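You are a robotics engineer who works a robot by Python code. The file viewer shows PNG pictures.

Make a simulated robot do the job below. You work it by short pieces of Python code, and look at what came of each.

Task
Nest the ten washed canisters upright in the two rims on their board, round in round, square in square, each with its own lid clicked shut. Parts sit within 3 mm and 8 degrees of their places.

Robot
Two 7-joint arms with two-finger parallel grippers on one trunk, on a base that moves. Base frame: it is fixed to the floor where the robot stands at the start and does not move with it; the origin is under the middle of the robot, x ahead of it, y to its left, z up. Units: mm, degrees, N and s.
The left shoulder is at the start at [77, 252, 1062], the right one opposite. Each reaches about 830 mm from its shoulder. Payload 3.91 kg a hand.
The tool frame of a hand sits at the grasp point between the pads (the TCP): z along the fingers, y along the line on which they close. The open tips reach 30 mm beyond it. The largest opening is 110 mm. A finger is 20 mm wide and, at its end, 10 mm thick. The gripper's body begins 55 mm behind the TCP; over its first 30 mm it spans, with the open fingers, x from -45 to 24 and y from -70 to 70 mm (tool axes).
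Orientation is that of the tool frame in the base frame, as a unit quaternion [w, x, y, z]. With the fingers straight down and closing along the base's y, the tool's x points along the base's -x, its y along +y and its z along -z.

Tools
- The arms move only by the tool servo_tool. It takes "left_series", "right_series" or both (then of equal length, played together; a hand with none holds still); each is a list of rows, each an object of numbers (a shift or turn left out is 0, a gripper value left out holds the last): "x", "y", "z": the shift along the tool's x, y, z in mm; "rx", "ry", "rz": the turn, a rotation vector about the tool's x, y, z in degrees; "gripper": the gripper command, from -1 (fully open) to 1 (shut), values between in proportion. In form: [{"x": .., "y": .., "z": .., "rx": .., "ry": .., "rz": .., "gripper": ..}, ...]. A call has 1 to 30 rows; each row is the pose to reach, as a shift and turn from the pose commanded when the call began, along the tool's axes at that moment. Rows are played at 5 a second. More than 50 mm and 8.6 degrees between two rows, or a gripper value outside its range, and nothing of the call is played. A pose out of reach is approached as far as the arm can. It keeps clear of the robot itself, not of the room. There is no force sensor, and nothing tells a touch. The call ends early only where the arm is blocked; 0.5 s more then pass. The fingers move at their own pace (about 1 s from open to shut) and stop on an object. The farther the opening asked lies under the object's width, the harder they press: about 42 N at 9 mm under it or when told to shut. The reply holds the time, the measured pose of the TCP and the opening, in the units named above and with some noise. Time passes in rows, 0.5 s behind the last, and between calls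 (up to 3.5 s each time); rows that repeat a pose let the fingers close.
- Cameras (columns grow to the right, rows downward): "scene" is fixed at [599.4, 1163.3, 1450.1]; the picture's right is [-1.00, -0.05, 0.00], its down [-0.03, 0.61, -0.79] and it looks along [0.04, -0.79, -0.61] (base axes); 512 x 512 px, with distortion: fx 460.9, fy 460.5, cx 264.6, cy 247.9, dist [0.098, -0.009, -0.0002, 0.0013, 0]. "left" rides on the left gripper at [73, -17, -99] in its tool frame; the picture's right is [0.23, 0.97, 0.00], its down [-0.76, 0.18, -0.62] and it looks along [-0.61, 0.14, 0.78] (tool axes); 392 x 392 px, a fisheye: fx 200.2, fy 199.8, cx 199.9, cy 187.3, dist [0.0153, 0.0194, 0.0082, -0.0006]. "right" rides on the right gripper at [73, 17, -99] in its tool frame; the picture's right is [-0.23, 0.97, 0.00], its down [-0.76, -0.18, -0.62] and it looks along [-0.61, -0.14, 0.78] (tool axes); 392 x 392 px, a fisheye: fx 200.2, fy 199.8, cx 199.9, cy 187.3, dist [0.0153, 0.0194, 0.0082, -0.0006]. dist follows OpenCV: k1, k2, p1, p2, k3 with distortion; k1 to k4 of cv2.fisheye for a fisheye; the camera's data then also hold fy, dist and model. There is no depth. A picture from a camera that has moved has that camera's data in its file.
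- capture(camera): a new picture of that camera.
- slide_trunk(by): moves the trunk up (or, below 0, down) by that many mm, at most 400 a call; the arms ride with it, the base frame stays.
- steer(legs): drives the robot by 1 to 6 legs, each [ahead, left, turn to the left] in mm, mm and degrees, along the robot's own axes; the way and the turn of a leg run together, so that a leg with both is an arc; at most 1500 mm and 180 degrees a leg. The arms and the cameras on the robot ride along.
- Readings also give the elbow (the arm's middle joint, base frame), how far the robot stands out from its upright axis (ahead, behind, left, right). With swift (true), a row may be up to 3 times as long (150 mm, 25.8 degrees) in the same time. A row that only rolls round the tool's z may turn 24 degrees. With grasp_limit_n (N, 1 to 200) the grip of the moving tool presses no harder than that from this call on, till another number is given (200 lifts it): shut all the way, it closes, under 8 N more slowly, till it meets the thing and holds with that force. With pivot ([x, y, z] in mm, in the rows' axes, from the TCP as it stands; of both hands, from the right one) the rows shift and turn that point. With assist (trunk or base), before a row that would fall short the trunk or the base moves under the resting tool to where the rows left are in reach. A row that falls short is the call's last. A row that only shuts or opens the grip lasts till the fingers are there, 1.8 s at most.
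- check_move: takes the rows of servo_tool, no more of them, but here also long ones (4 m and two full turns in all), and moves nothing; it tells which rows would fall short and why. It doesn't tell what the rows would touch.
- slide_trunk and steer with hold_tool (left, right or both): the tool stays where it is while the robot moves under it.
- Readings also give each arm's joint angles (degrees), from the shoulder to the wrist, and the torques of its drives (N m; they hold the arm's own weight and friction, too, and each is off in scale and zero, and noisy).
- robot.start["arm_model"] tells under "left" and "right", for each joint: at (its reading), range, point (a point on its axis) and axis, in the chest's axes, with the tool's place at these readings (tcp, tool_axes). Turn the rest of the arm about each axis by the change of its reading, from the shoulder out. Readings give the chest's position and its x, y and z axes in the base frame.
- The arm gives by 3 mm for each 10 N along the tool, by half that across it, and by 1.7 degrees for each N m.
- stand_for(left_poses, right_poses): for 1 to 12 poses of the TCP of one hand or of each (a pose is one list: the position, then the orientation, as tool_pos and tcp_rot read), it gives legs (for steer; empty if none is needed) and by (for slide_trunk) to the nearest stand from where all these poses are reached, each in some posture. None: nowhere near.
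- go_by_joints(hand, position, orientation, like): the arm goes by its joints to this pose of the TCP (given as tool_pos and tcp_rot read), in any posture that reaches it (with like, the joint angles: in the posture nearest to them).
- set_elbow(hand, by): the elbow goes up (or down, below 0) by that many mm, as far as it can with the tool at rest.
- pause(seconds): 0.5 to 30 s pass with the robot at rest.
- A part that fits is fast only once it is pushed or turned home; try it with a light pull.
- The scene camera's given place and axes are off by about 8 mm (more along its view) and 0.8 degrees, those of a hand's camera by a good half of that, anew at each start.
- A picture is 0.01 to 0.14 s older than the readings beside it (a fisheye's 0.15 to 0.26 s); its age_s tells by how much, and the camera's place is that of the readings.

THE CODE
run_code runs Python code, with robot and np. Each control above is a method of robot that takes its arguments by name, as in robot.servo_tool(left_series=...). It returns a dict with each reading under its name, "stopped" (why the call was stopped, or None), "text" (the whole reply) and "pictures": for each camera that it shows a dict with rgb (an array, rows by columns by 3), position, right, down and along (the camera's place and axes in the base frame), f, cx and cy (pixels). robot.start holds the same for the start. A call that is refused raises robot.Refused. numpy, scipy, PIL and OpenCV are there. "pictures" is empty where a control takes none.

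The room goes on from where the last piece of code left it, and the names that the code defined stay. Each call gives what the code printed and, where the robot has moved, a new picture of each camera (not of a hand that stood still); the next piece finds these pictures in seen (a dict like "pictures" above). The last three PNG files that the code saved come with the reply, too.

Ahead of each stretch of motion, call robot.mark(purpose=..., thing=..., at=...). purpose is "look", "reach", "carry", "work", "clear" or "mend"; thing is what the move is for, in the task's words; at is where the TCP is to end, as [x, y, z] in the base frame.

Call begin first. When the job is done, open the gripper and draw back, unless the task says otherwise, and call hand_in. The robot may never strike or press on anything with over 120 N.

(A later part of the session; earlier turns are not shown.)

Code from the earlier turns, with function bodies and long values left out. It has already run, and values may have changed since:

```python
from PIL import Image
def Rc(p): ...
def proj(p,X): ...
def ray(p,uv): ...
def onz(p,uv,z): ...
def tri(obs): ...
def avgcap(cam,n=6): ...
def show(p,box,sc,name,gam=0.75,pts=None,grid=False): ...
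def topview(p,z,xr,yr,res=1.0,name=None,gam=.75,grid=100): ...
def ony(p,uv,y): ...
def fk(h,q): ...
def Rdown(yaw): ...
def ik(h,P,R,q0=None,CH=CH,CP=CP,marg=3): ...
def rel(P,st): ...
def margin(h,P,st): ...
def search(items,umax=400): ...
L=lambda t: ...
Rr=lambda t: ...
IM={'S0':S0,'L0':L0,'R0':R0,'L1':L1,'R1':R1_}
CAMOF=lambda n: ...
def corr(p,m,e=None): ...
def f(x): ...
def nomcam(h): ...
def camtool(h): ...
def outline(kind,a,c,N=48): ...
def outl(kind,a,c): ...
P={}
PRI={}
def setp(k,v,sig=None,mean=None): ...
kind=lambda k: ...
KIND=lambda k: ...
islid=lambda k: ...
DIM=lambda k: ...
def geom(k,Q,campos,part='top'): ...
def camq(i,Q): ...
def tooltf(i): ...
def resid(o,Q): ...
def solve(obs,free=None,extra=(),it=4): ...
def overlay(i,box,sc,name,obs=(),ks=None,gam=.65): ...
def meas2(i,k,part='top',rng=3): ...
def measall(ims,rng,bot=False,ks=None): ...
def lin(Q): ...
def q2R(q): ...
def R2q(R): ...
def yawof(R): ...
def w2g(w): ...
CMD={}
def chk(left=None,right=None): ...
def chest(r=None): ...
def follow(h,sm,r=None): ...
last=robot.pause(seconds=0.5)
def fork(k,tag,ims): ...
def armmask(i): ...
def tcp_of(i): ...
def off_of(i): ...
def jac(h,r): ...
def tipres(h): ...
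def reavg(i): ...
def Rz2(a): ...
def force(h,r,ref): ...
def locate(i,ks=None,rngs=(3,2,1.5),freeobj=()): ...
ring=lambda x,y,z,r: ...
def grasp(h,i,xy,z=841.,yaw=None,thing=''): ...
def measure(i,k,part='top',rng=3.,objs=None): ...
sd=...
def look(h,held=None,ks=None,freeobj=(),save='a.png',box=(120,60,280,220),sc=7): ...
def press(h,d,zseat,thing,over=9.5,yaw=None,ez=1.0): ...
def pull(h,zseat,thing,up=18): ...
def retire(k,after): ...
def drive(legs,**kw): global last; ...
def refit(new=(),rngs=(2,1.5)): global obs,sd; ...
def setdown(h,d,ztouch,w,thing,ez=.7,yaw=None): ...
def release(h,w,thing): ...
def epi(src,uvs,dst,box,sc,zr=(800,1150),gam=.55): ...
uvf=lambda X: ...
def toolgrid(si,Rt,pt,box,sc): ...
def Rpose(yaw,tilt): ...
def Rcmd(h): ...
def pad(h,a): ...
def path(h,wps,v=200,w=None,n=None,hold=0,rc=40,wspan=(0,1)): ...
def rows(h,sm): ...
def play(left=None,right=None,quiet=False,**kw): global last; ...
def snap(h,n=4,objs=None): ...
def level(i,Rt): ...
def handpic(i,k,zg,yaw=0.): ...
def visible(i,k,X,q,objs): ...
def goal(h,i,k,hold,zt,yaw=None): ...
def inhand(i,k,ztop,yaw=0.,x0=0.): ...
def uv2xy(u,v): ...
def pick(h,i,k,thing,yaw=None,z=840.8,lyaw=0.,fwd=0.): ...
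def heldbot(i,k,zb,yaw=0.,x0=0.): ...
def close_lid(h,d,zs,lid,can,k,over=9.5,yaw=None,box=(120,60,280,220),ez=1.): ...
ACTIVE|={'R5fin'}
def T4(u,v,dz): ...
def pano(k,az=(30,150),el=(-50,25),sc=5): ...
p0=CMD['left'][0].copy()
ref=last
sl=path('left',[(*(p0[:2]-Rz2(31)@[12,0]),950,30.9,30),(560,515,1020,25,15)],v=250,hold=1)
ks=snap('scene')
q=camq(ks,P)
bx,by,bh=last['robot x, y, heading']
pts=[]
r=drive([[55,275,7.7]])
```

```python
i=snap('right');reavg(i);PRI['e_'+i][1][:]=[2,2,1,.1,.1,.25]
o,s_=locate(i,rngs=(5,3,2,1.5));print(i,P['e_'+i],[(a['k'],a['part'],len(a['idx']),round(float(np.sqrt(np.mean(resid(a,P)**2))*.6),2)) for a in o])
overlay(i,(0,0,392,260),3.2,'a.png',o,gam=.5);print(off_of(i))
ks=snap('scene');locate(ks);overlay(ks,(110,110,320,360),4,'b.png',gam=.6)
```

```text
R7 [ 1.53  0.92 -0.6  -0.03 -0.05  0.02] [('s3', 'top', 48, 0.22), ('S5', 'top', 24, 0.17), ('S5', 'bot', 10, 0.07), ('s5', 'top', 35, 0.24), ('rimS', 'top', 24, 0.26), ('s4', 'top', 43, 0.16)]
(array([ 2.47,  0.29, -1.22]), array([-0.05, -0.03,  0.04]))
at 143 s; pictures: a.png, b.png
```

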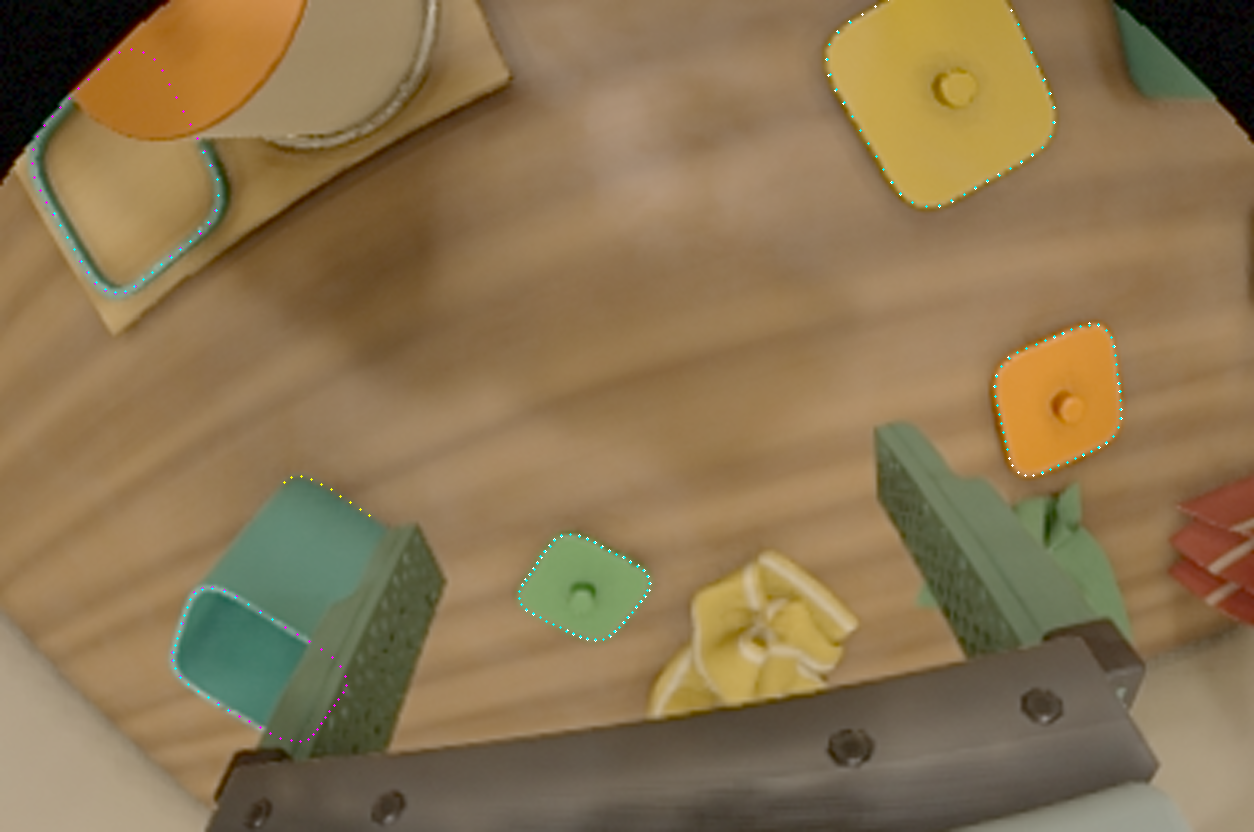

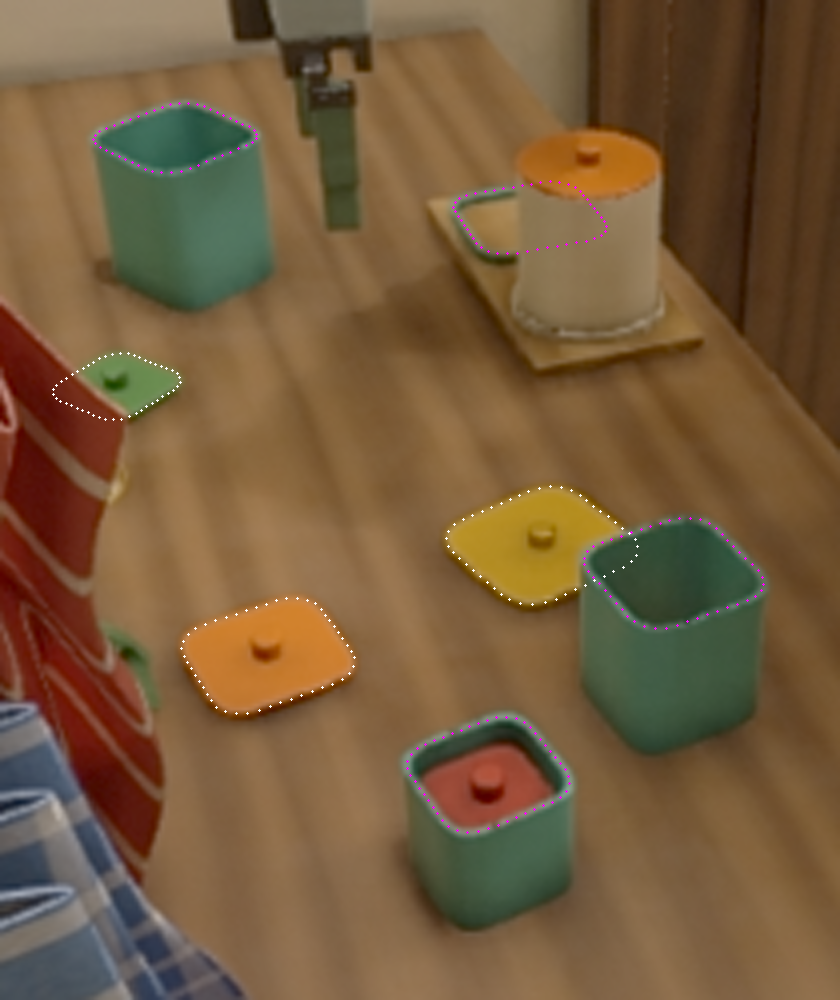

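```python
refit(['R7','L64']);print(sd['m_right'])
for k in('s3','S3','S4','s4','S5','s5','rimS'):print(k,P['p_'+k],sd['p_'+k][:3])
e,_=off_of('R7')
sl=path('right',[(*(P['p_s3'][:2]-e[:2]-[8,0]),930,58),(*(P['p_s3'][:2]-e[:2]),877,P['p_s3'][2])],v=200,w=30,hold=2,wspan=(0,.7));chk(right=sl)
chk(right=[(np.r_[964,180,841,61,0],None),(np.r_[900,300,940,50,0],None),(np.r_[679,567,900,35,0],None),(np.r_[601,438,980,33,0],None),(np.r_[601,438,900,33,0],None),(np.r_[815,430,841,34,0],None),(np.r_[956,18,1050,53,0],None),(np.r_[956,18,920,53,0],None),(np.r_[680,322,841,42,0],None),(np.r_[726,-54,1000,25,0],None)])
print(robot.start['arm_model']['right'])
```

```text
refit 30 0.23 [ 1.14  3.91  0.57 -0.34 -0.41  0.16] [-1.04  0.44 -2.85  0.04  0.1  -0.17] [799.45 807.23   0.8    2.25]
[0.35 0.42 0.89 0.1  0.08 0.08]
s3 [966.03 179.62  61.33   0.  ] [0.69 0.43 0.79]
S3 [679.17 566.61  34.99   0.  ] [0.55 0.38 0.33]
S4 [601.34 437.93  33.04  -0.  ] [0.57 0.43 0.53]
s4 [814.89 430.37  33.94   0.  ] [0.57 0.35 0.24]
S5 [956.26  17.69  53.12  -0.  ] [0.72 0.51 0.66]
s5 [679.6  322.07  41.93  -0.  ] [0.51 0.29 0.16]
rimS [725.53 -53.61  24.95   0.  ] [0.56 0.38 0.25]
11 right hand would fall short: row 5, 6, 7, 8, 9, 10, 11 (row 5: joint 7 at its end (1 is at the shoulder); short by 23.0 mm and 6.0 degrees; another posture of the arm reaches the last pose; with assist the robot looks for a place from which the rows are in reach)
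10 right hand would fall short: row 1, 2, 7, 8, 9 (row 1: joint 7 at its end (1 is at the shoulder); short by 95.0 mm and 18.0 degrees; another posture of the arm reaches the last pose; with assist the robot looks for a place from which the rows are in reach)
{'at': [118.85, 34.4, -60.46, 120.09, -77.92, 115.16, -92.35], 'range': [[-66.0, 170.0], [-23.0, 147.0], [-147.0, 147.0], [2.0, 144.0], [-164.0, 164.0], [-115.0, 115.0], [-172.0, 172.0]], 'point': [[20.0, -182.0, 0.0], [20.0, -252.0, 0.0], [92.2, -308.4, 39.7], [266.3, -418.5, 152.6], [268.7, -333.4, 210.2], [227.8, -144.5, 289.5], [257.2, -144.5, 243.0]], 'axis': [[0.0, -1.0, 0.0], [0.4825, 0.0, -0.8759], [0.7227, -0.565, 0.3981], [-0.6638, -0.4068, 0.6277], [-0.1957, 0.9044, 0.3792], [-0.8448, 0.0409, -0.5335], [0.5339, -0.0001, -0.8455]], 'slides': [False, False, False, False, False, False, False], 'tcp': [329.3, -144.5, 128.8], 'tool_axes': [[-0.8455, -0.0001, -0.5339], [0.0, 1.0, -0.0001], [0.5339, -0.0001, -0.8455]]}
at 143 s; pictures: scene
```

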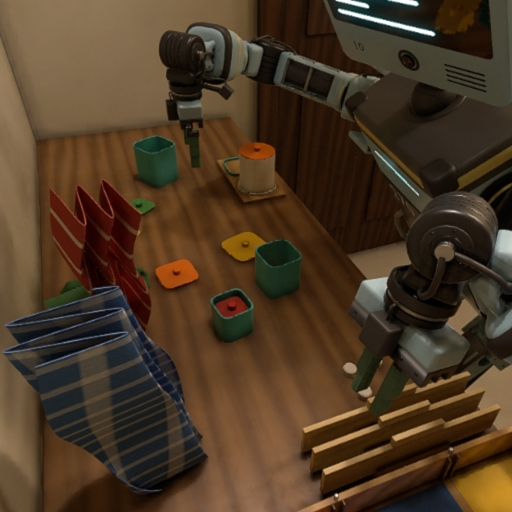

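```python
yw=P['p_s3'][2]-90
sl=path('right',[(*(P['p_s3'][:2]-e[:2]-[8,0]),930,yw+3),(*(P['p_s3'][:2]-e[:2]),877,yw)],v=220,w=30,hold=2,wspan=(0,.7));chk(right=sl)
chk(right=[(np.r_[964,180,841,-29,0],None),(np.r_[850,300,940,-40,0],None),(np.r_[679,567,900,-55,0],None),(np.r_[601,438,995,-57,0],None),(np.r_[601,438,900,-57,0],None),(np.r_[815,430,841,-56,0],None),(np.r_[956,18,1040,-37,0],None),(np.r_[956,18,920,-37,0],None),(np.r_[680,322,841,-48,0],None),(np.r_[726,-54,1000,-65,0],None)])
```

```text
11 every row is in reach
10 every row is in reach
at 143 s; pictures: scene
```

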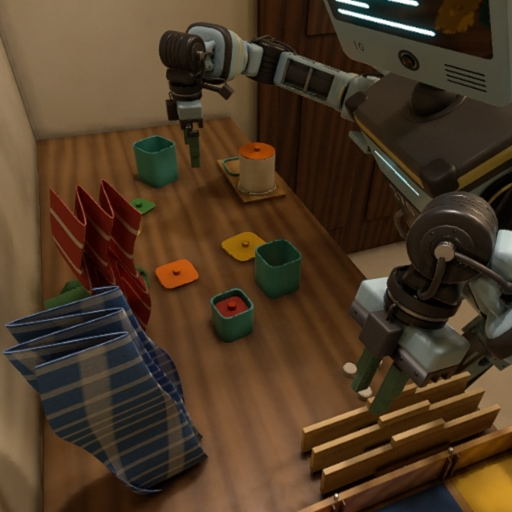

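```python
robot.mark(purpose='reach',thing='green square lid',at=[966.,180.,877.])
play(right=sl)
i=look('right',freeobj=['s3'],box=(80,40,320,220),sc=5);print(P['p_s3'],off_of(i))
```

```text
right t 145.2 cmd [963.6 179.4 877.  -28.7   0. ] err [ 1.1  0.8 -0.9] [0.14 0.08 0.18] w 30.0 q [121.3, 38.3, -86.3, 56.3, -92.2, 92.0, -115.7] elbow [698.6, 23.5, 1055.7]
R8 e [ 0.77 -1.31  0.09  0.06  0.02  0.04] [('s3', 'top', 33, 0.39), ('S5', 'bot', 15, 0.23)]
[966.61 180.11  60.97   0.  ] (array([ 2.18, -0.61, -2.08]), array([0.06, 0.02, 0.13]))
at 145 s; pictures: scene, right, a.png
```

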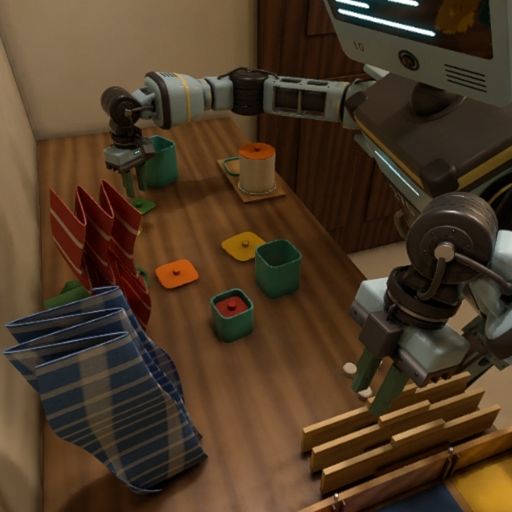

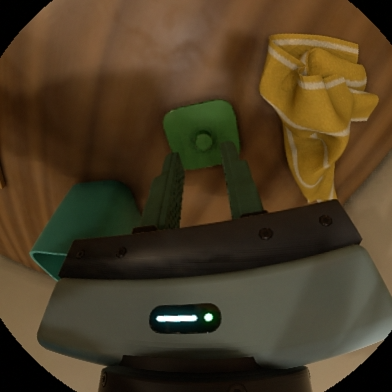

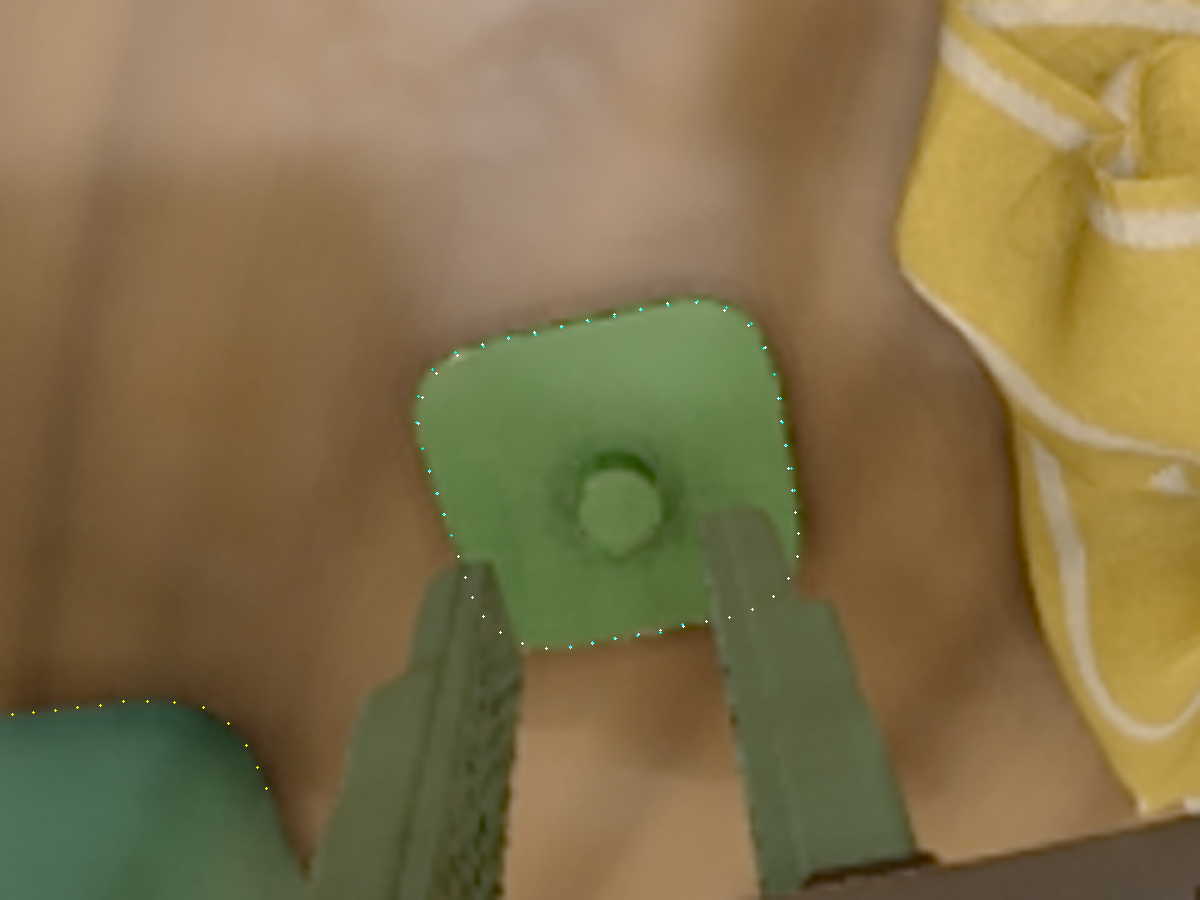

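```python
refit([i]);print(P['p_s3'],off_of(i))
hold,zt,ok=pick('right',i,'s3','green square lid',z=840.2);print(hold,zt,ok)
```

```text
refit 31 0.23 [ 1.13  3.86  0.91 -0.35 -0.42  0.17] [-1.07  0.44 -2.46  0.07  0.09 -0.15] [799.16 806.94   0.79   2.25]
[966.35 179.86  61.12   0.  ] (array([ 1.7 , -0.56, -2.03]), array([0.07, 0.03, 0.13]))
right t 146.6 cmd [964.6 180.4 842.2 -28.7   0. ] err [ 0.6  0.4 -0.5] [0.03 0.11 0.18] w 14.2 q [118.2, 37.7, -86.7, 55.1, -93.0, 88.7, -116.3] elbow [695.1, 28.0, 1040.4]
F [ 0.25 -0.35 -0.35]
lid top below TCP 34.55951212545585
in hand R9 [ 0.49 -0.34 -0.43] [0.21 0.18 0.69] size [32.27 14.73] 25 0.36
[ 0.49 -0.34 -0.43] 34.55951212545585 True
at 147 s; pictures: scene, right, b.png
```

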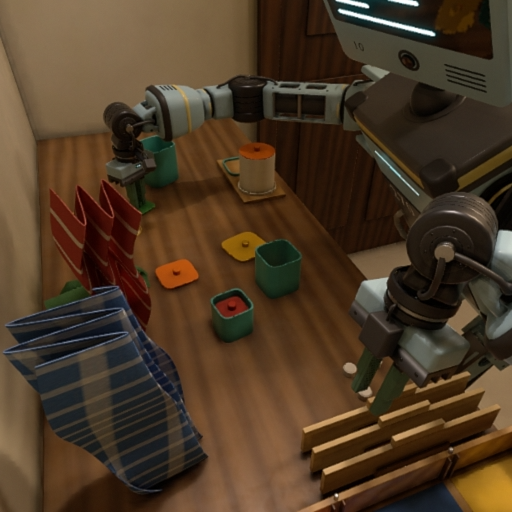

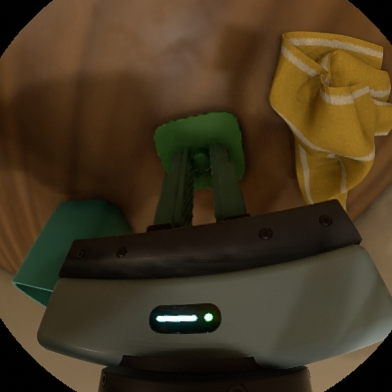

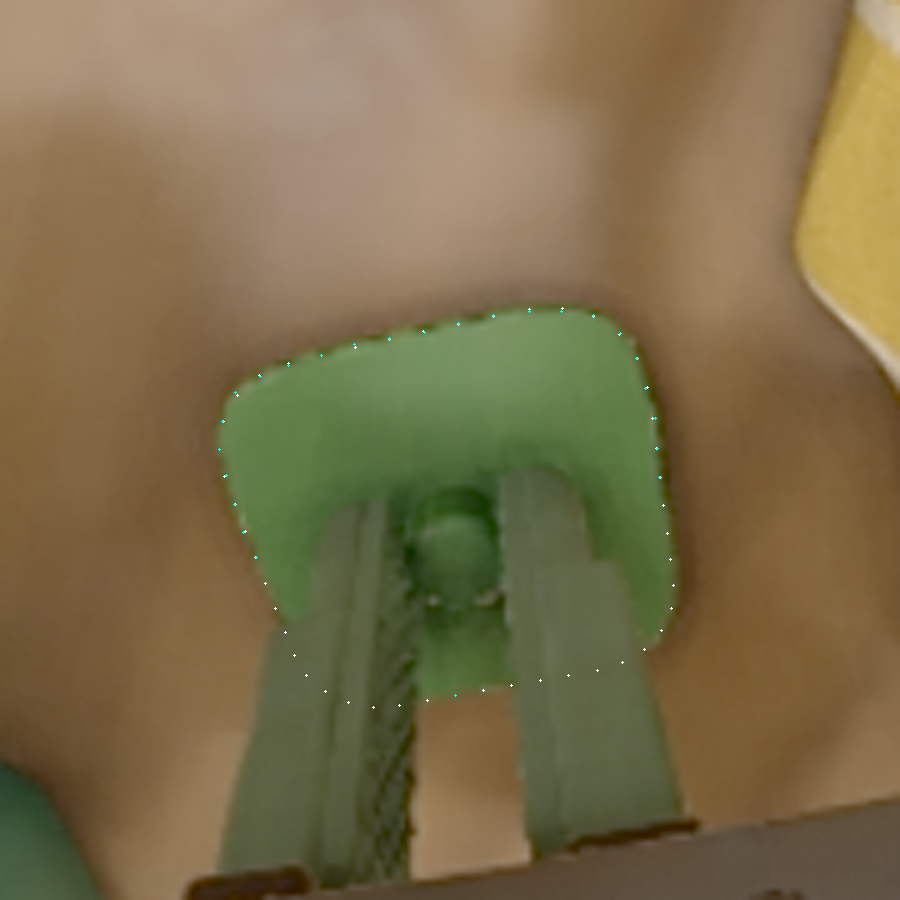

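```python
print(P['d_s3'],P['d_S3'])
zs=P['g'][0]+P['d_S3'][2]+2.4+zt;yw=P['p_S3'][2]-90-hold[2];print(zs,yw)
p0=CMD['right'][0];tg=P['p_S3'][:2]-Rz2(yw)@hold[:2]-[1.0,-0.3]
sl=path('right',[(p0[0]-5,p0[1]+3,935,-30),(*(tg+[6,-10]),940,yw+1),(*tg,zs+13.5+1,yw)],v=230,hold=2);chk(right=sl)
robot.mark(purpose='carry',thing='green square lid',at=[float(tg[0]),float(tg[1]),float(zs+13.5)])
play(right=sl)
i=look('right',(40,zt,zt+8,hold[:2]),box=(100,40,300,220),sc=5);d=goal('right',i,'S3',hold,zt)
h2,img=inhand(i,'s3',zt,hold[2],hold[0]);Image.fromarray(img).save('b.png')
```

```text
[32.11 15.12  0.  ] [30.97 15.03 63.03]
899.1521077760395 -54.56594068340367
17 every row is in reach
right t 150.1 cmd [678.3 567.6 913.7 -54.6   0. ] err [ 1.3 -0.8 -0.2] [ 0.    0.   -0.05] w 14.2 q [126.3, -3.3, -86.8, 73.3, -87.2, 94.0, -30.8] elbow [675.5, 259.3, 1081.4]
R10 e [ 0.17 -0.18 -0.02  0.03  0.    0.01] [('S4', 'top', 22, 0.19), ('S4', 'bot', 21, 0.13), ('S3', 'bot', 13, 0.1)]
tcp [679.94 566.93 913.63] off (array([ 1.66, -0.72, -0.03]), array([-0.11, -0.01, -0.1 ])) needed shift [-0.67  0.49]
in hand R10 [0.09 0.03 0.93] [0.21 0.17 0.66] size [32.27 14.63] 25 0.35
at 150 s; pictures: scene, right, a.png, b.png
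```

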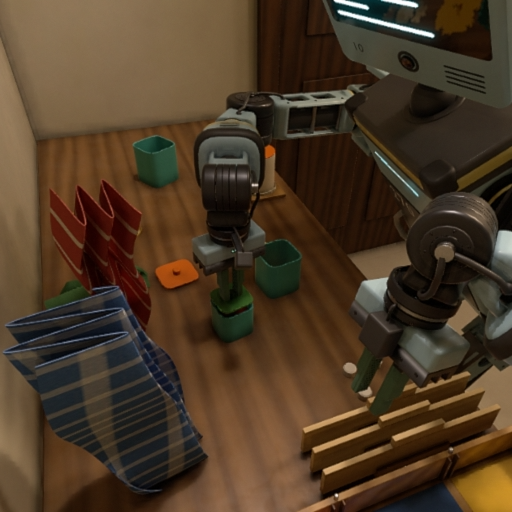

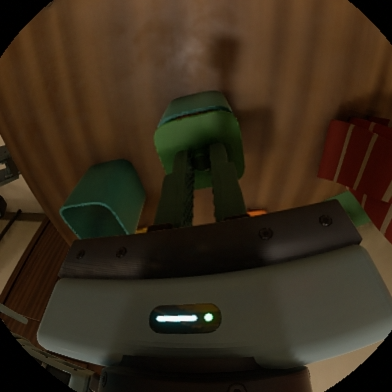

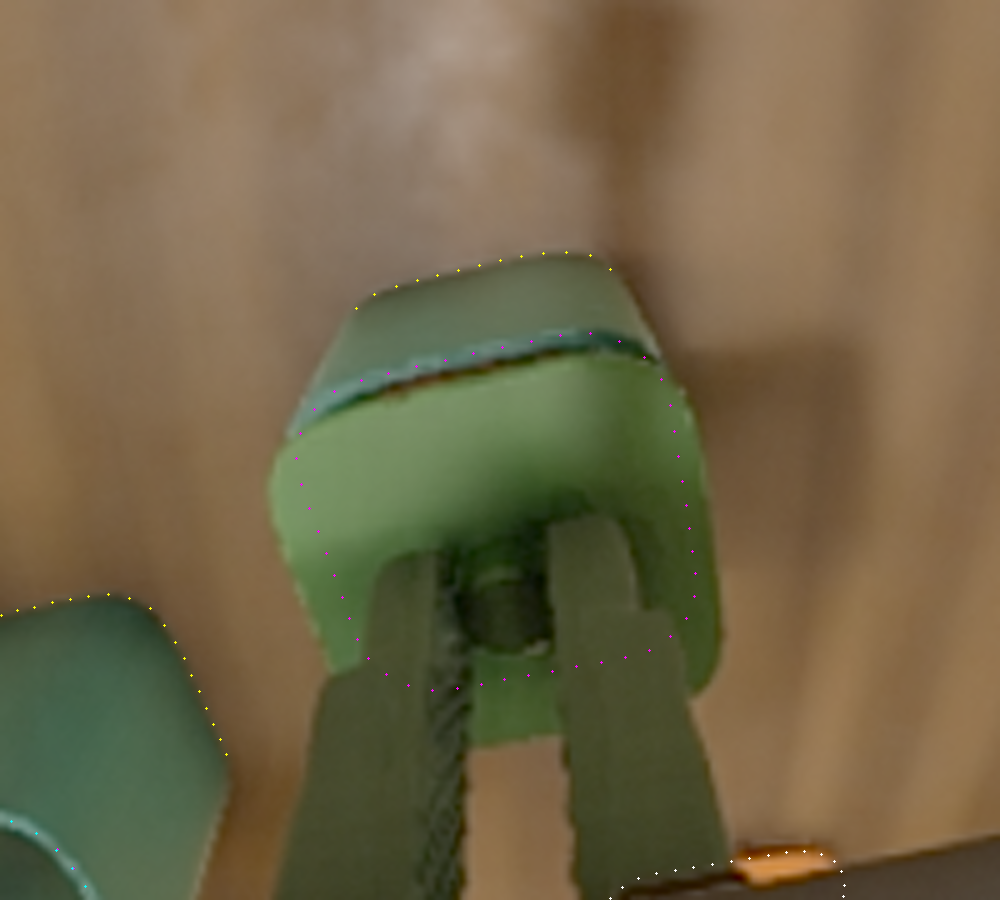

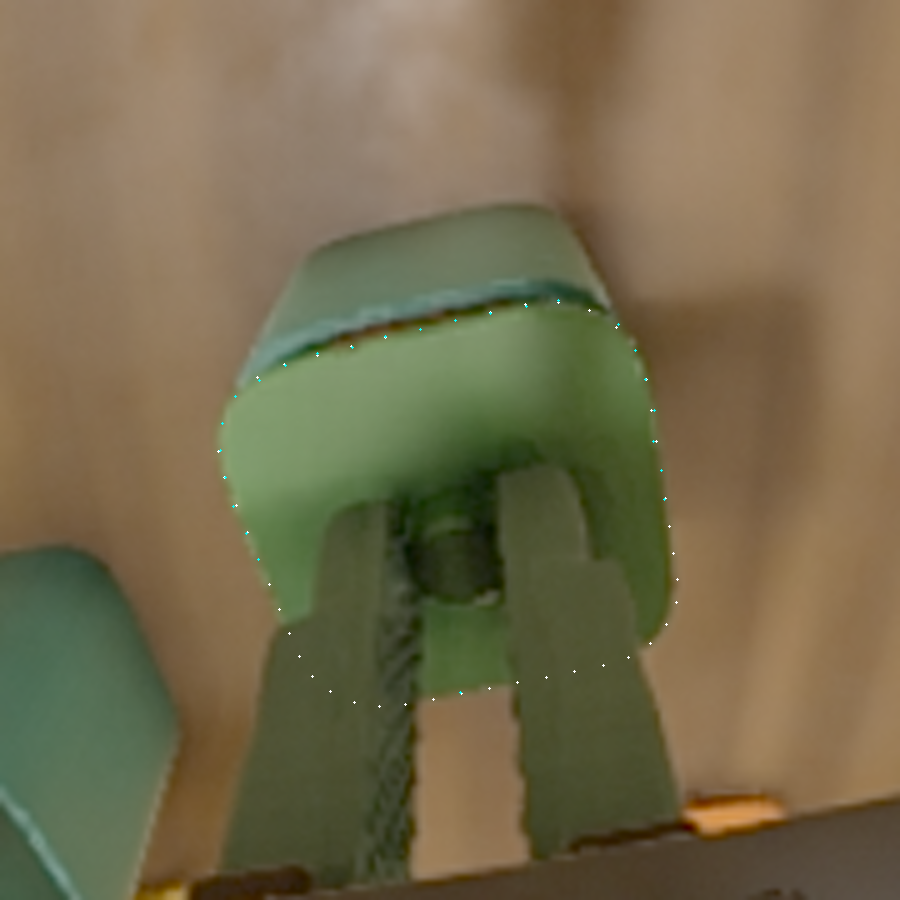

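```python
hold=(hold+h2)/2;d=goal('right',i,'S3',hold,zt);yw=P['p_S3'][2]-90-hold[2]+.1
after=close_lid('right',d,zs,'green square lid','third square canister','S3',over=9.5,yaw=yw,ez=-1.5,box=(110,50,290,220))
```

```text
tcp [679.94 566.93 913.63] off (array([ 1.66, -0.72, -0.03]), array([-0.11, -0.01, -0.1 ])) needed shift [-0.7   0.22]
right t 151.6 cmd [677.6 567.9 889.7 -55.1   0. ] err [ 1.2 -1.3  9.1] [ 0.1  -0.31  0.12] w 14.2 q [124.9, -3.0, -87.7, 74.0, -88.5, 92.6, -29.8] elbow [675.0, 257.8, 1074.3]
F [ 2.69 -1.02 22.36] z 898.8 expected 899.1521077760395
right t 153.1 cmd [677.6 567.9 917.2 -55.1   0. ] err [-0.7 -0.4 -1.4] [-0.1   0.05  0.22] w 14.2 q [126.4, -3.4, -86.6, 73.5, -87.1, 94.3, -30.0] elbow [674.0, 261.6, 1082.8]
F [ 0.13  3.78 -6.26]
at 153 s; pictures: scene, a.png, b.png
```

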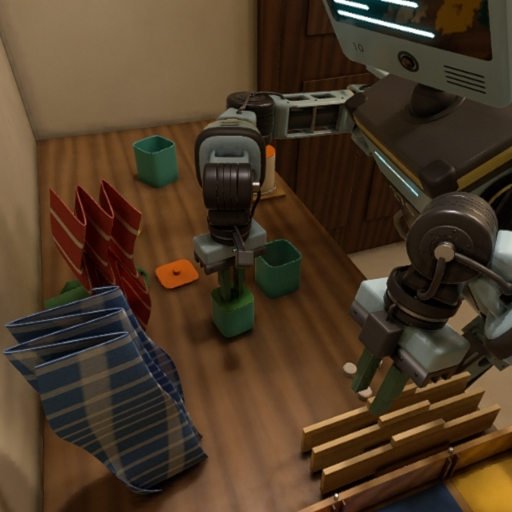

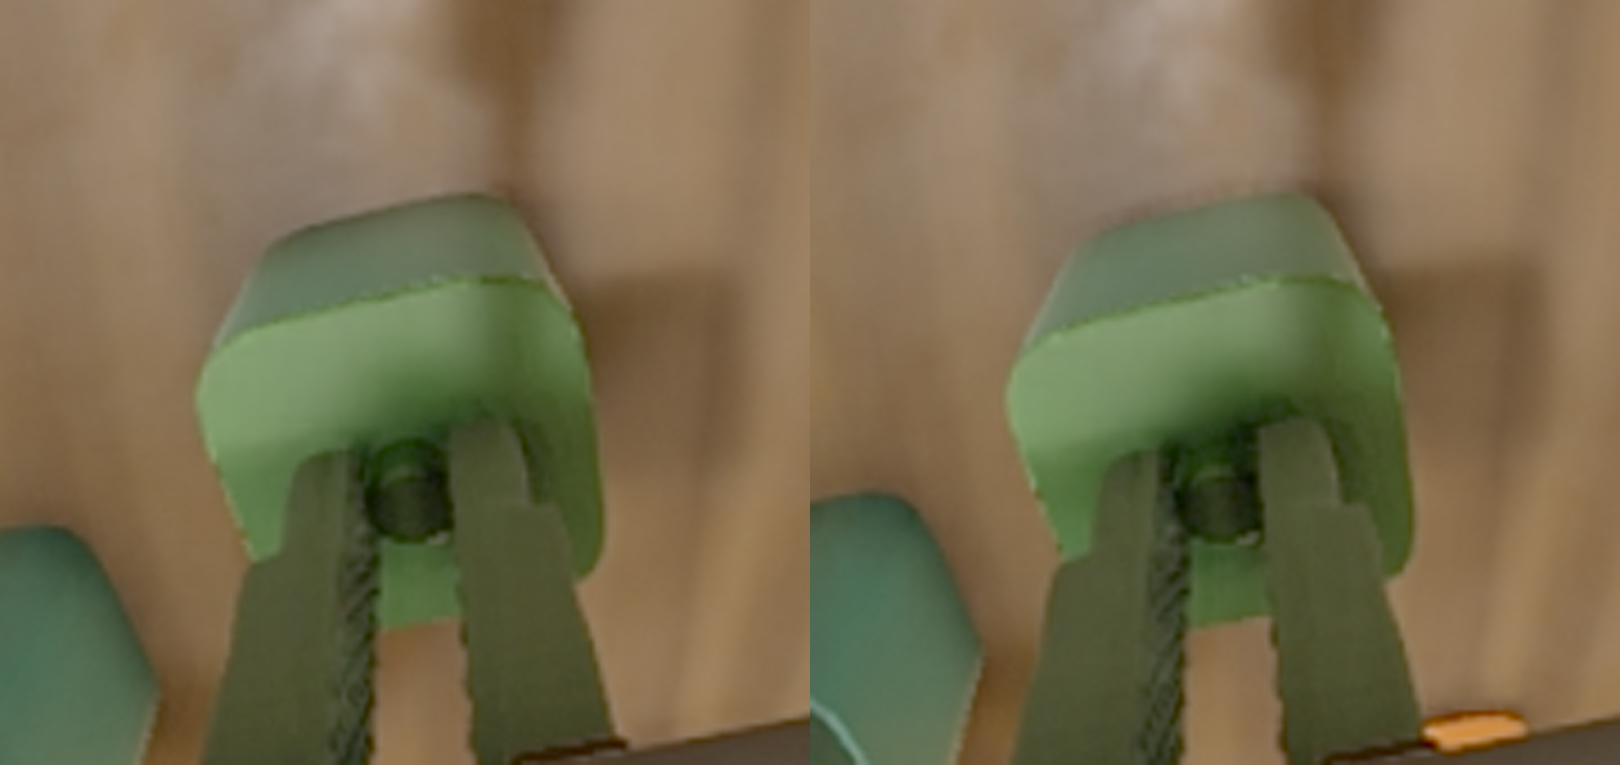

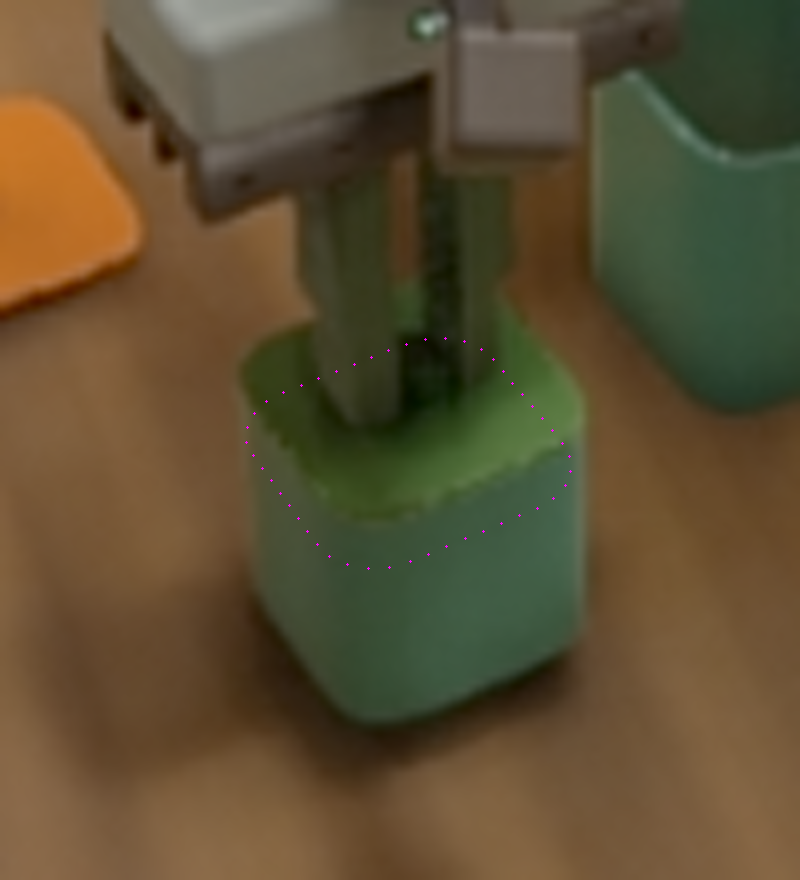

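```python
retire('S3',after);zs=898.9;zb=zs-P['g'][0]
h2,img=inhand(after[1],'s3',zt,hold[2],hold[0]);hb=heldbot(after[1],'S3',zb,hold[2],hold[0]);print(hold,h2,hb)
hold=(hold+h2)/2
yw=P['p_S4'][2]-90-hold[2];p0=CMD['right'][0];tg=P['p_S4'][:2]-Rz2(yw)@hold[:2]-[.8,-0.3]
zh=P['g'][0]+83+15+zb
sl=path('right',[(p0[0]-8,p0[1]-12,zh+8,yw+1.5),(*tg,zh,yw)],v=200,hold=2);chk(right=sl);print(np.round([a for a,_ in sl]))
robot.mark(purpose='carry',thing='third square canister',at=[float(tg[0]),float(tg[1]),float(zh)])
play(right=sl)
i=look('right',(37,zt,zb,hold[:2]),box=(100,40,300,220),sc=5);d=goal('right',i,'S4',hold,zb)
h2,img=inhand(i,'s3',zt,hold[2],hold[0]);Image.fromarray(img).save('b.png');hb=heldbot(i,'S3',zb,hold[2],hold[0])
```

```text
in hand R12 [ 0.61 -0.04  0.74] [0.23 0.17 0.65] size [32.25 13.94] 25 0.46
held bottom [-0.69  0.08 -0.57] [0.37 0.98 2.12] 13
[ 0.29 -0.15  0.25] [ 0.61 -0.04  0.74] [-0.69  0.08 -0.57]
10 every row is in reach
[[ 676.  566.  930.  -55.    0.]
 [ 674.  562.  959.  -56.    0.]
 [ 666.  550.  993.  -56.    0.]
 [ 648.  520. 1002.  -56.    0.]
 [ 629.  487. 1000.  -57.    0.]
 [ 613.  460.  998.  -57.    0.]
 [ 604.  444.  997.  -57.    0.]
 [ 601.  439.  997.  -57.    0.]
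 [ 601.  439.  997.  -57.    0.]
 [ 601.  439.  997.  -57.    0.]]
right t 155.2 cmd [600.5 438.8 996.9 -57.4   0. ] err [-0.2 -1.3 -2.1] [-0.26  0.01  0.05] w 14.2 q [132.7, 15.7, -78.2, 110.3, -75.4, 100.1, -7.7] elbow [699.3, 151.9, 1124.6]
R13 e [ 0.94  1.1   0.8   0.02 -0.09 -0.05] [('S4', 'top', 16, 0.46), ('S4', 'bot', 12, 0.34), ('s4', 'top', 48, 0.24)]
tcp [601.32 438.   996.16] off (array([ 0.8 , -0.77, -0.74]), array([-0.3, -0.1,  0. ])) needed shift [-0.18  1.  ]
in hand R13 [ 0.73 -0.37 -0.39] [0.24 0.2  0.77] size [32.32 15.2 ] 24 0.52
held bottom [-0.59  0.15 -0.25] [0.38 1.01 2.13] 13
at 155 s; pictures: scene, right, a.png, b.png
```

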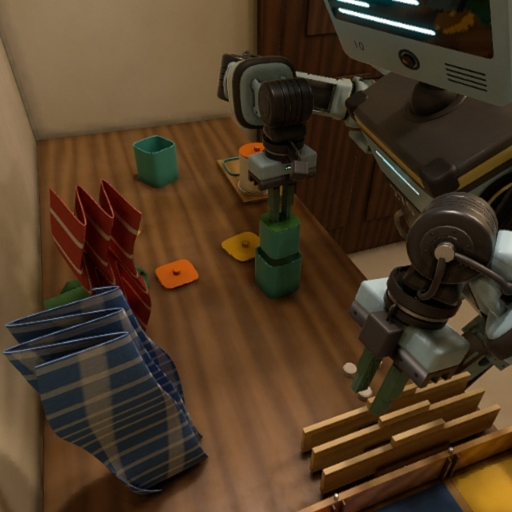

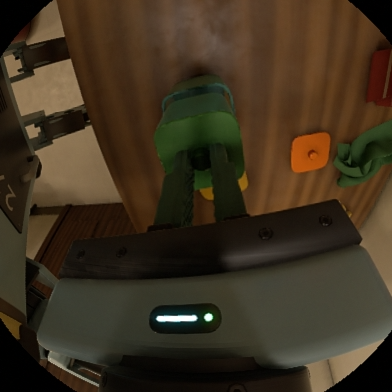

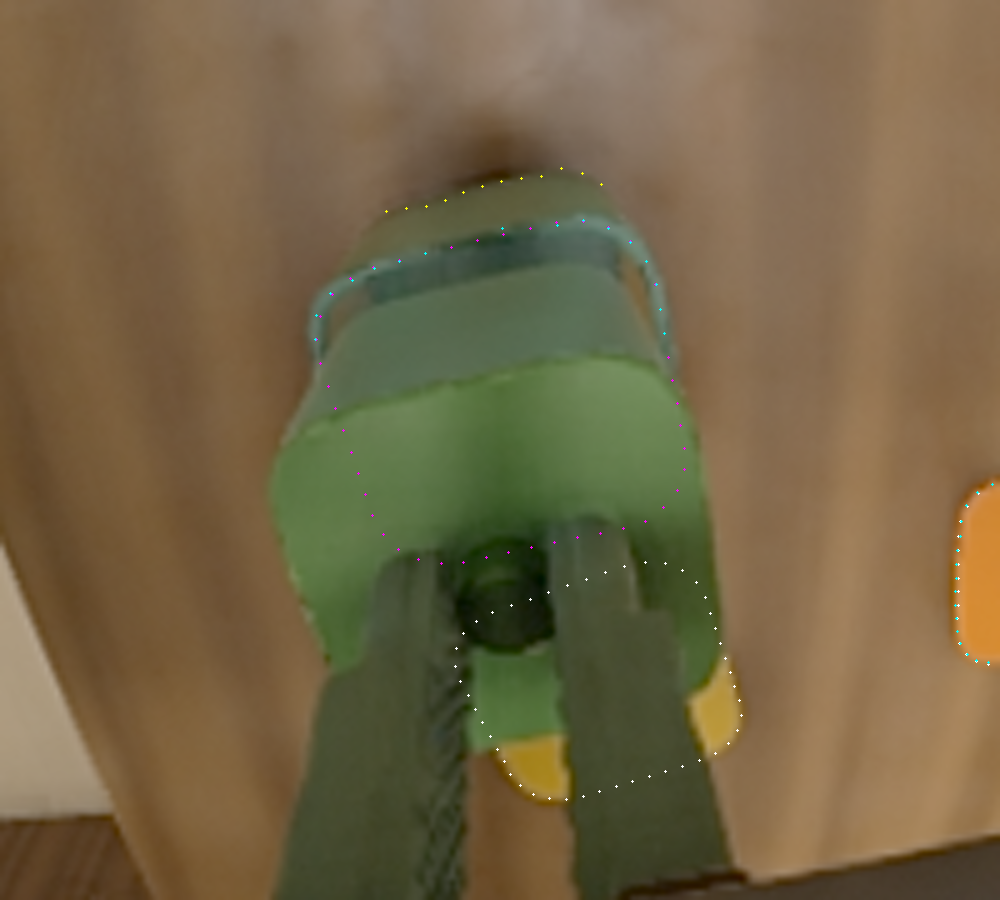

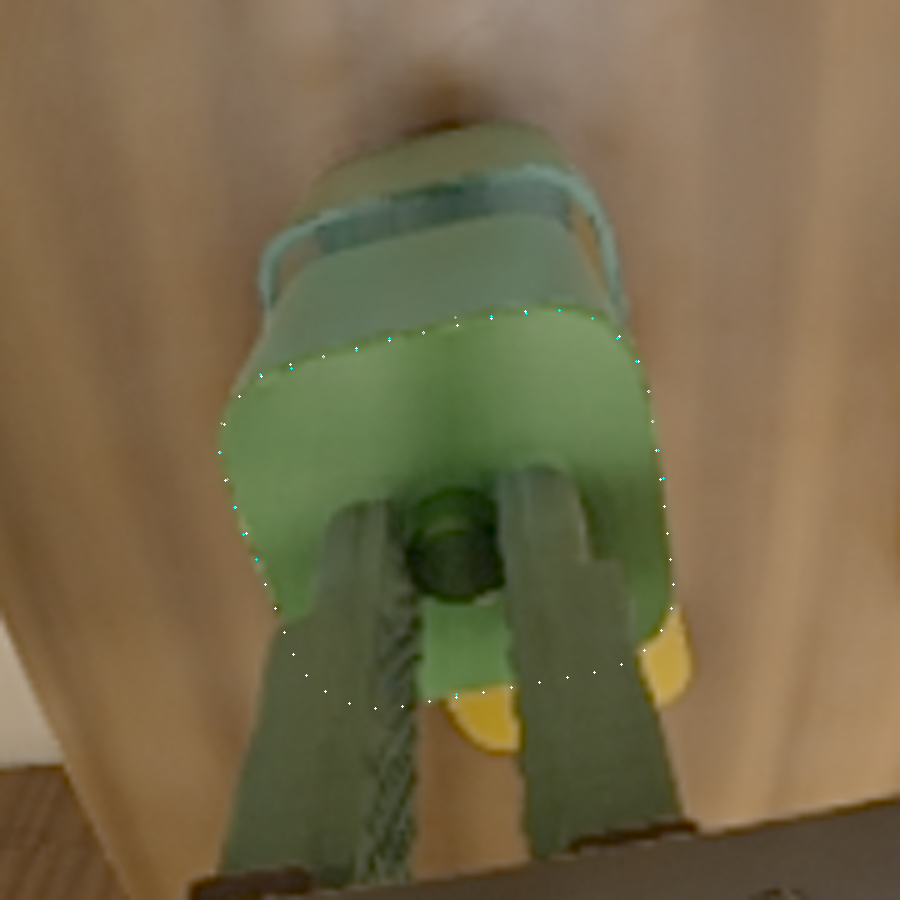

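```python
d=goal('right',i,'S4',np.array([0.,-.1]),zb);p0=CMD['right'][0];t=p0[:2]+d
sl=path('right',[(*t,p0[2]-10,-57.1),(*t,zs+11+1,-57.1)],v=130,hold=2)
robot.mark(purpose='carry',thing='third square canister',at=[float(t[0]),float(t[1]),float(zs+3)])
ref=last;r=play(right=sl);print(force('right',r,ref))
i=look('right',(37,zt,zb,hold[:2]),box=(100,40,300,220),sc=5);d=goal('right',i,'S4',np.array([.3,-.1]),65)
```

```text
tcp [601.32 438.   996.16] off (array([ 0.8 , -0.77, -0.74]), array([-0.3, -0.1,  0. ])) needed shift [0.06 0.62]
right t 156.9 cmd [600.6 439.4 910.9 -57.1   0. ] err [ 1.7 -1.  -0.3] [-0.26  0.01  0.13] w 14.2 q [125.8, 16.5, -85.9, 113.9, -85.0, 93.5, -7.5] elbow [705.6, 149.5, 1080.3]
[ 2.51  1.81 -3.41]
R14 e [-0.6   0.83 -0.34  0.02 -0.02  0.  ] [('S4', 'top', 25, 0.47), ('S4', 'bot', 11, 0.27), ('s4', 'top', 27, 0.22)]
tcp [602.15 439.56 909.24] off (array([ 1.57,  0.16, -1.66]), array([-0.26, -0.04,  0.1 ])) needed shift [-0.79 -0.92]
at 157 s; pictures: scene, right, a.png
```

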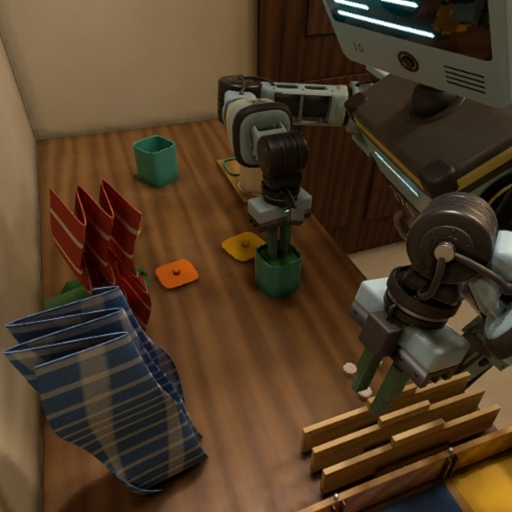

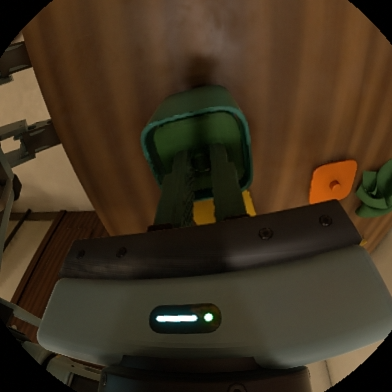

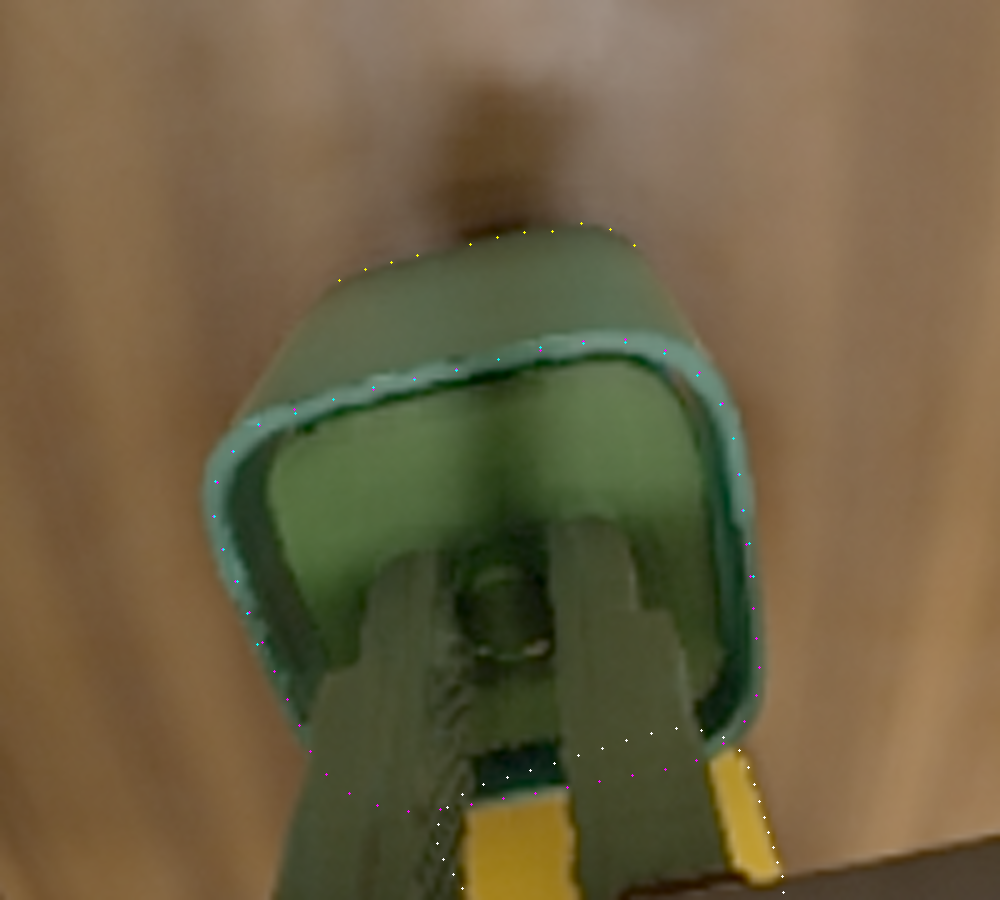

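```python
z,F=setdown('right',d,zs+3.7,24,'third square canister',ez=0.)
i=look('right',(37,zt,zb,hold[:2]),box=(100,40,300,220),sc=5);d=goal('right',i,'S4',np.array([.3,-.1]),65)
```

```text
right t 157.8 cmd [599.8 438.5 901.1 -57.1   0. ] err [-0.6 -0.9  3.3] [-0.05 -0.1   0.13] w 14.2 q [125.2, 16.6, -86.4, 114.5, -85.9, 93.1, -7.1] elbow [705.3, 149.6, 1072.5]
F [ 0.31 -2.16  8.18] z 904.4 expected 902.6
R15 e [ 0.41  0.74 -0.21  0.03 -0.    0.01] [('S4', 'top', 23, 0.5), ('S4', 'bot', 10, 0.34), ('s4', 'top', 23, 0.17)]
tcp [600.49 438.35 903.46] off (array([ 0.7 , -0.12,  2.36]), array([-0.17, -0.06,  0.08])) needed shift [0.84 0.18]
at 158 s; pictures: scene, right, a.png
```

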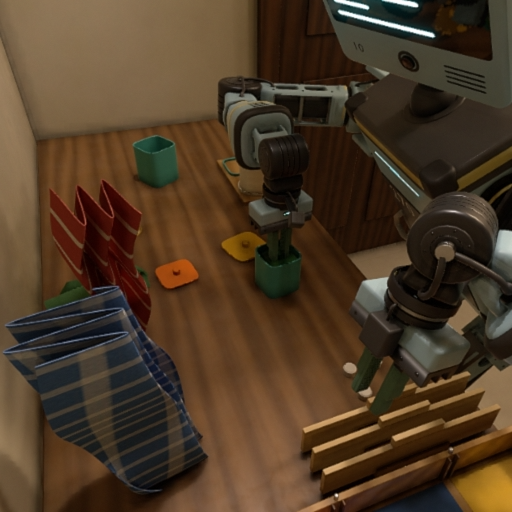

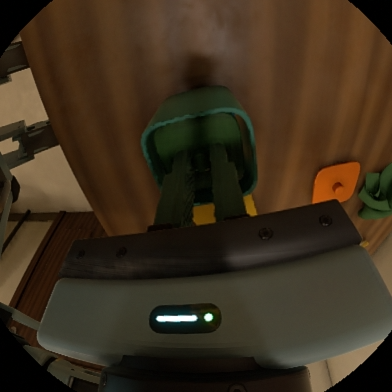

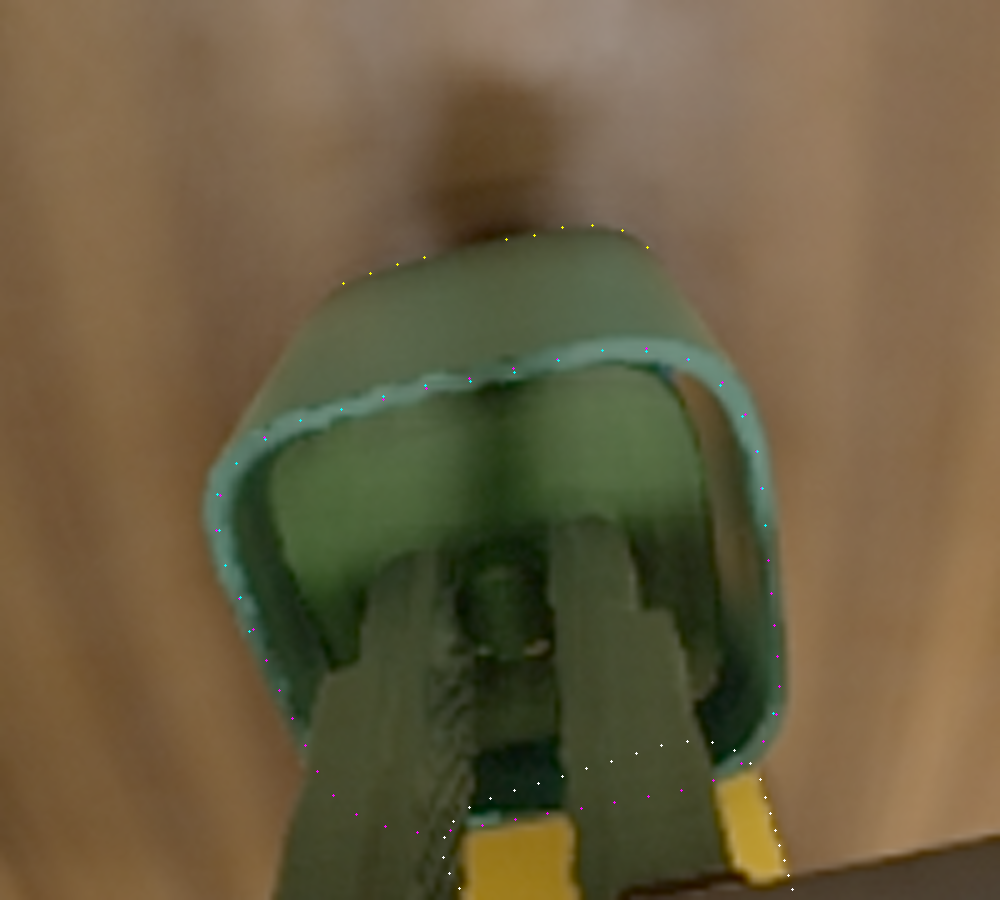

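```python
p0,y0=CMD['right'];robot.mark(purpose='clear',thing='third square canister',at=[float(p0[0]),float(p0[1]),945.])
play(right=[(np.r_[p0[:2],903.8,y0],24)])
yw=P['p_s4'][2]-90;tg=P['p_s4'][:2]-[1.3,-.3]
sl=path('right',[(p0[0],p0[1],950,y0),(tg[0]-40,tg[1],935,yw),(*tg,877,yw)],v=220,w=30,wspan=(.3,.8),hold=2,rc=30);chk(right=sl);print(np.round([a for a,_ in sl]))
robot.mark(purpose='reach',thing='orange square lid',at=[float(tg[0]),float(tg[1]),877.])
play(right=sl)
i=look('right',freeobj=['s4'],box=(80,40,320,220),sc=5);print(P['p_s4'],off_of(i))
```

```text
right t 158.6 cmd [599.8 438.5 903.8 -57.1   0. ] err [-0.7 -0.8  0.2] [0.   0.   0.13] w 24.4 q [125.2, 16.6, -86.4, 114.5, -85.9, 93.1, -7.0] elbow [705.3, 149.6, 1072.5]
11 every row is in reach
[[600. 438. 918. -57.   0.]
 [613. 438. 945. -57.   0.]
 [654. 436. 945. -57.   0.]
 [695. 434. 942. -57.   0.]
 [737. 432. 938. -56.   0.]
 [776. 431. 926. -56.   0.]
 [798. 431. 900. -56.   0.]
 [810. 431. 883. -56.   0.]
 [814. 431. 877. -56.   0.]
 [814. 431. 877. -56.   0.]
 [814. 431. 877. -56.   0.]]
right t 160.9 cmd [813.7 430.8 877.  -56.    0. ] err [ 2.1 -0.4 -0.4] [-0.2   0.11  0.25] w 29.7 q [121.4, 17.9, -87.4, 75.2, -91.4, 92.2, -49.0] elbow [707.9, 143.3, 1058.9]
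R16 e [ 0.91  0.72  0.99  0.02 -0.03  0.05] [('S4', 'bot', 11, 0.24), ('s5', 'top', 48, 0.27), ('s4', 'top', 33, 0.35)]
[815.62 431.31  33.99  -0.  ] (array([ 2.96,  0.92, -0.11]), array([-0.22,  0.15,  0.22]))
at 161 s; pictures: scene, right, a.png
```

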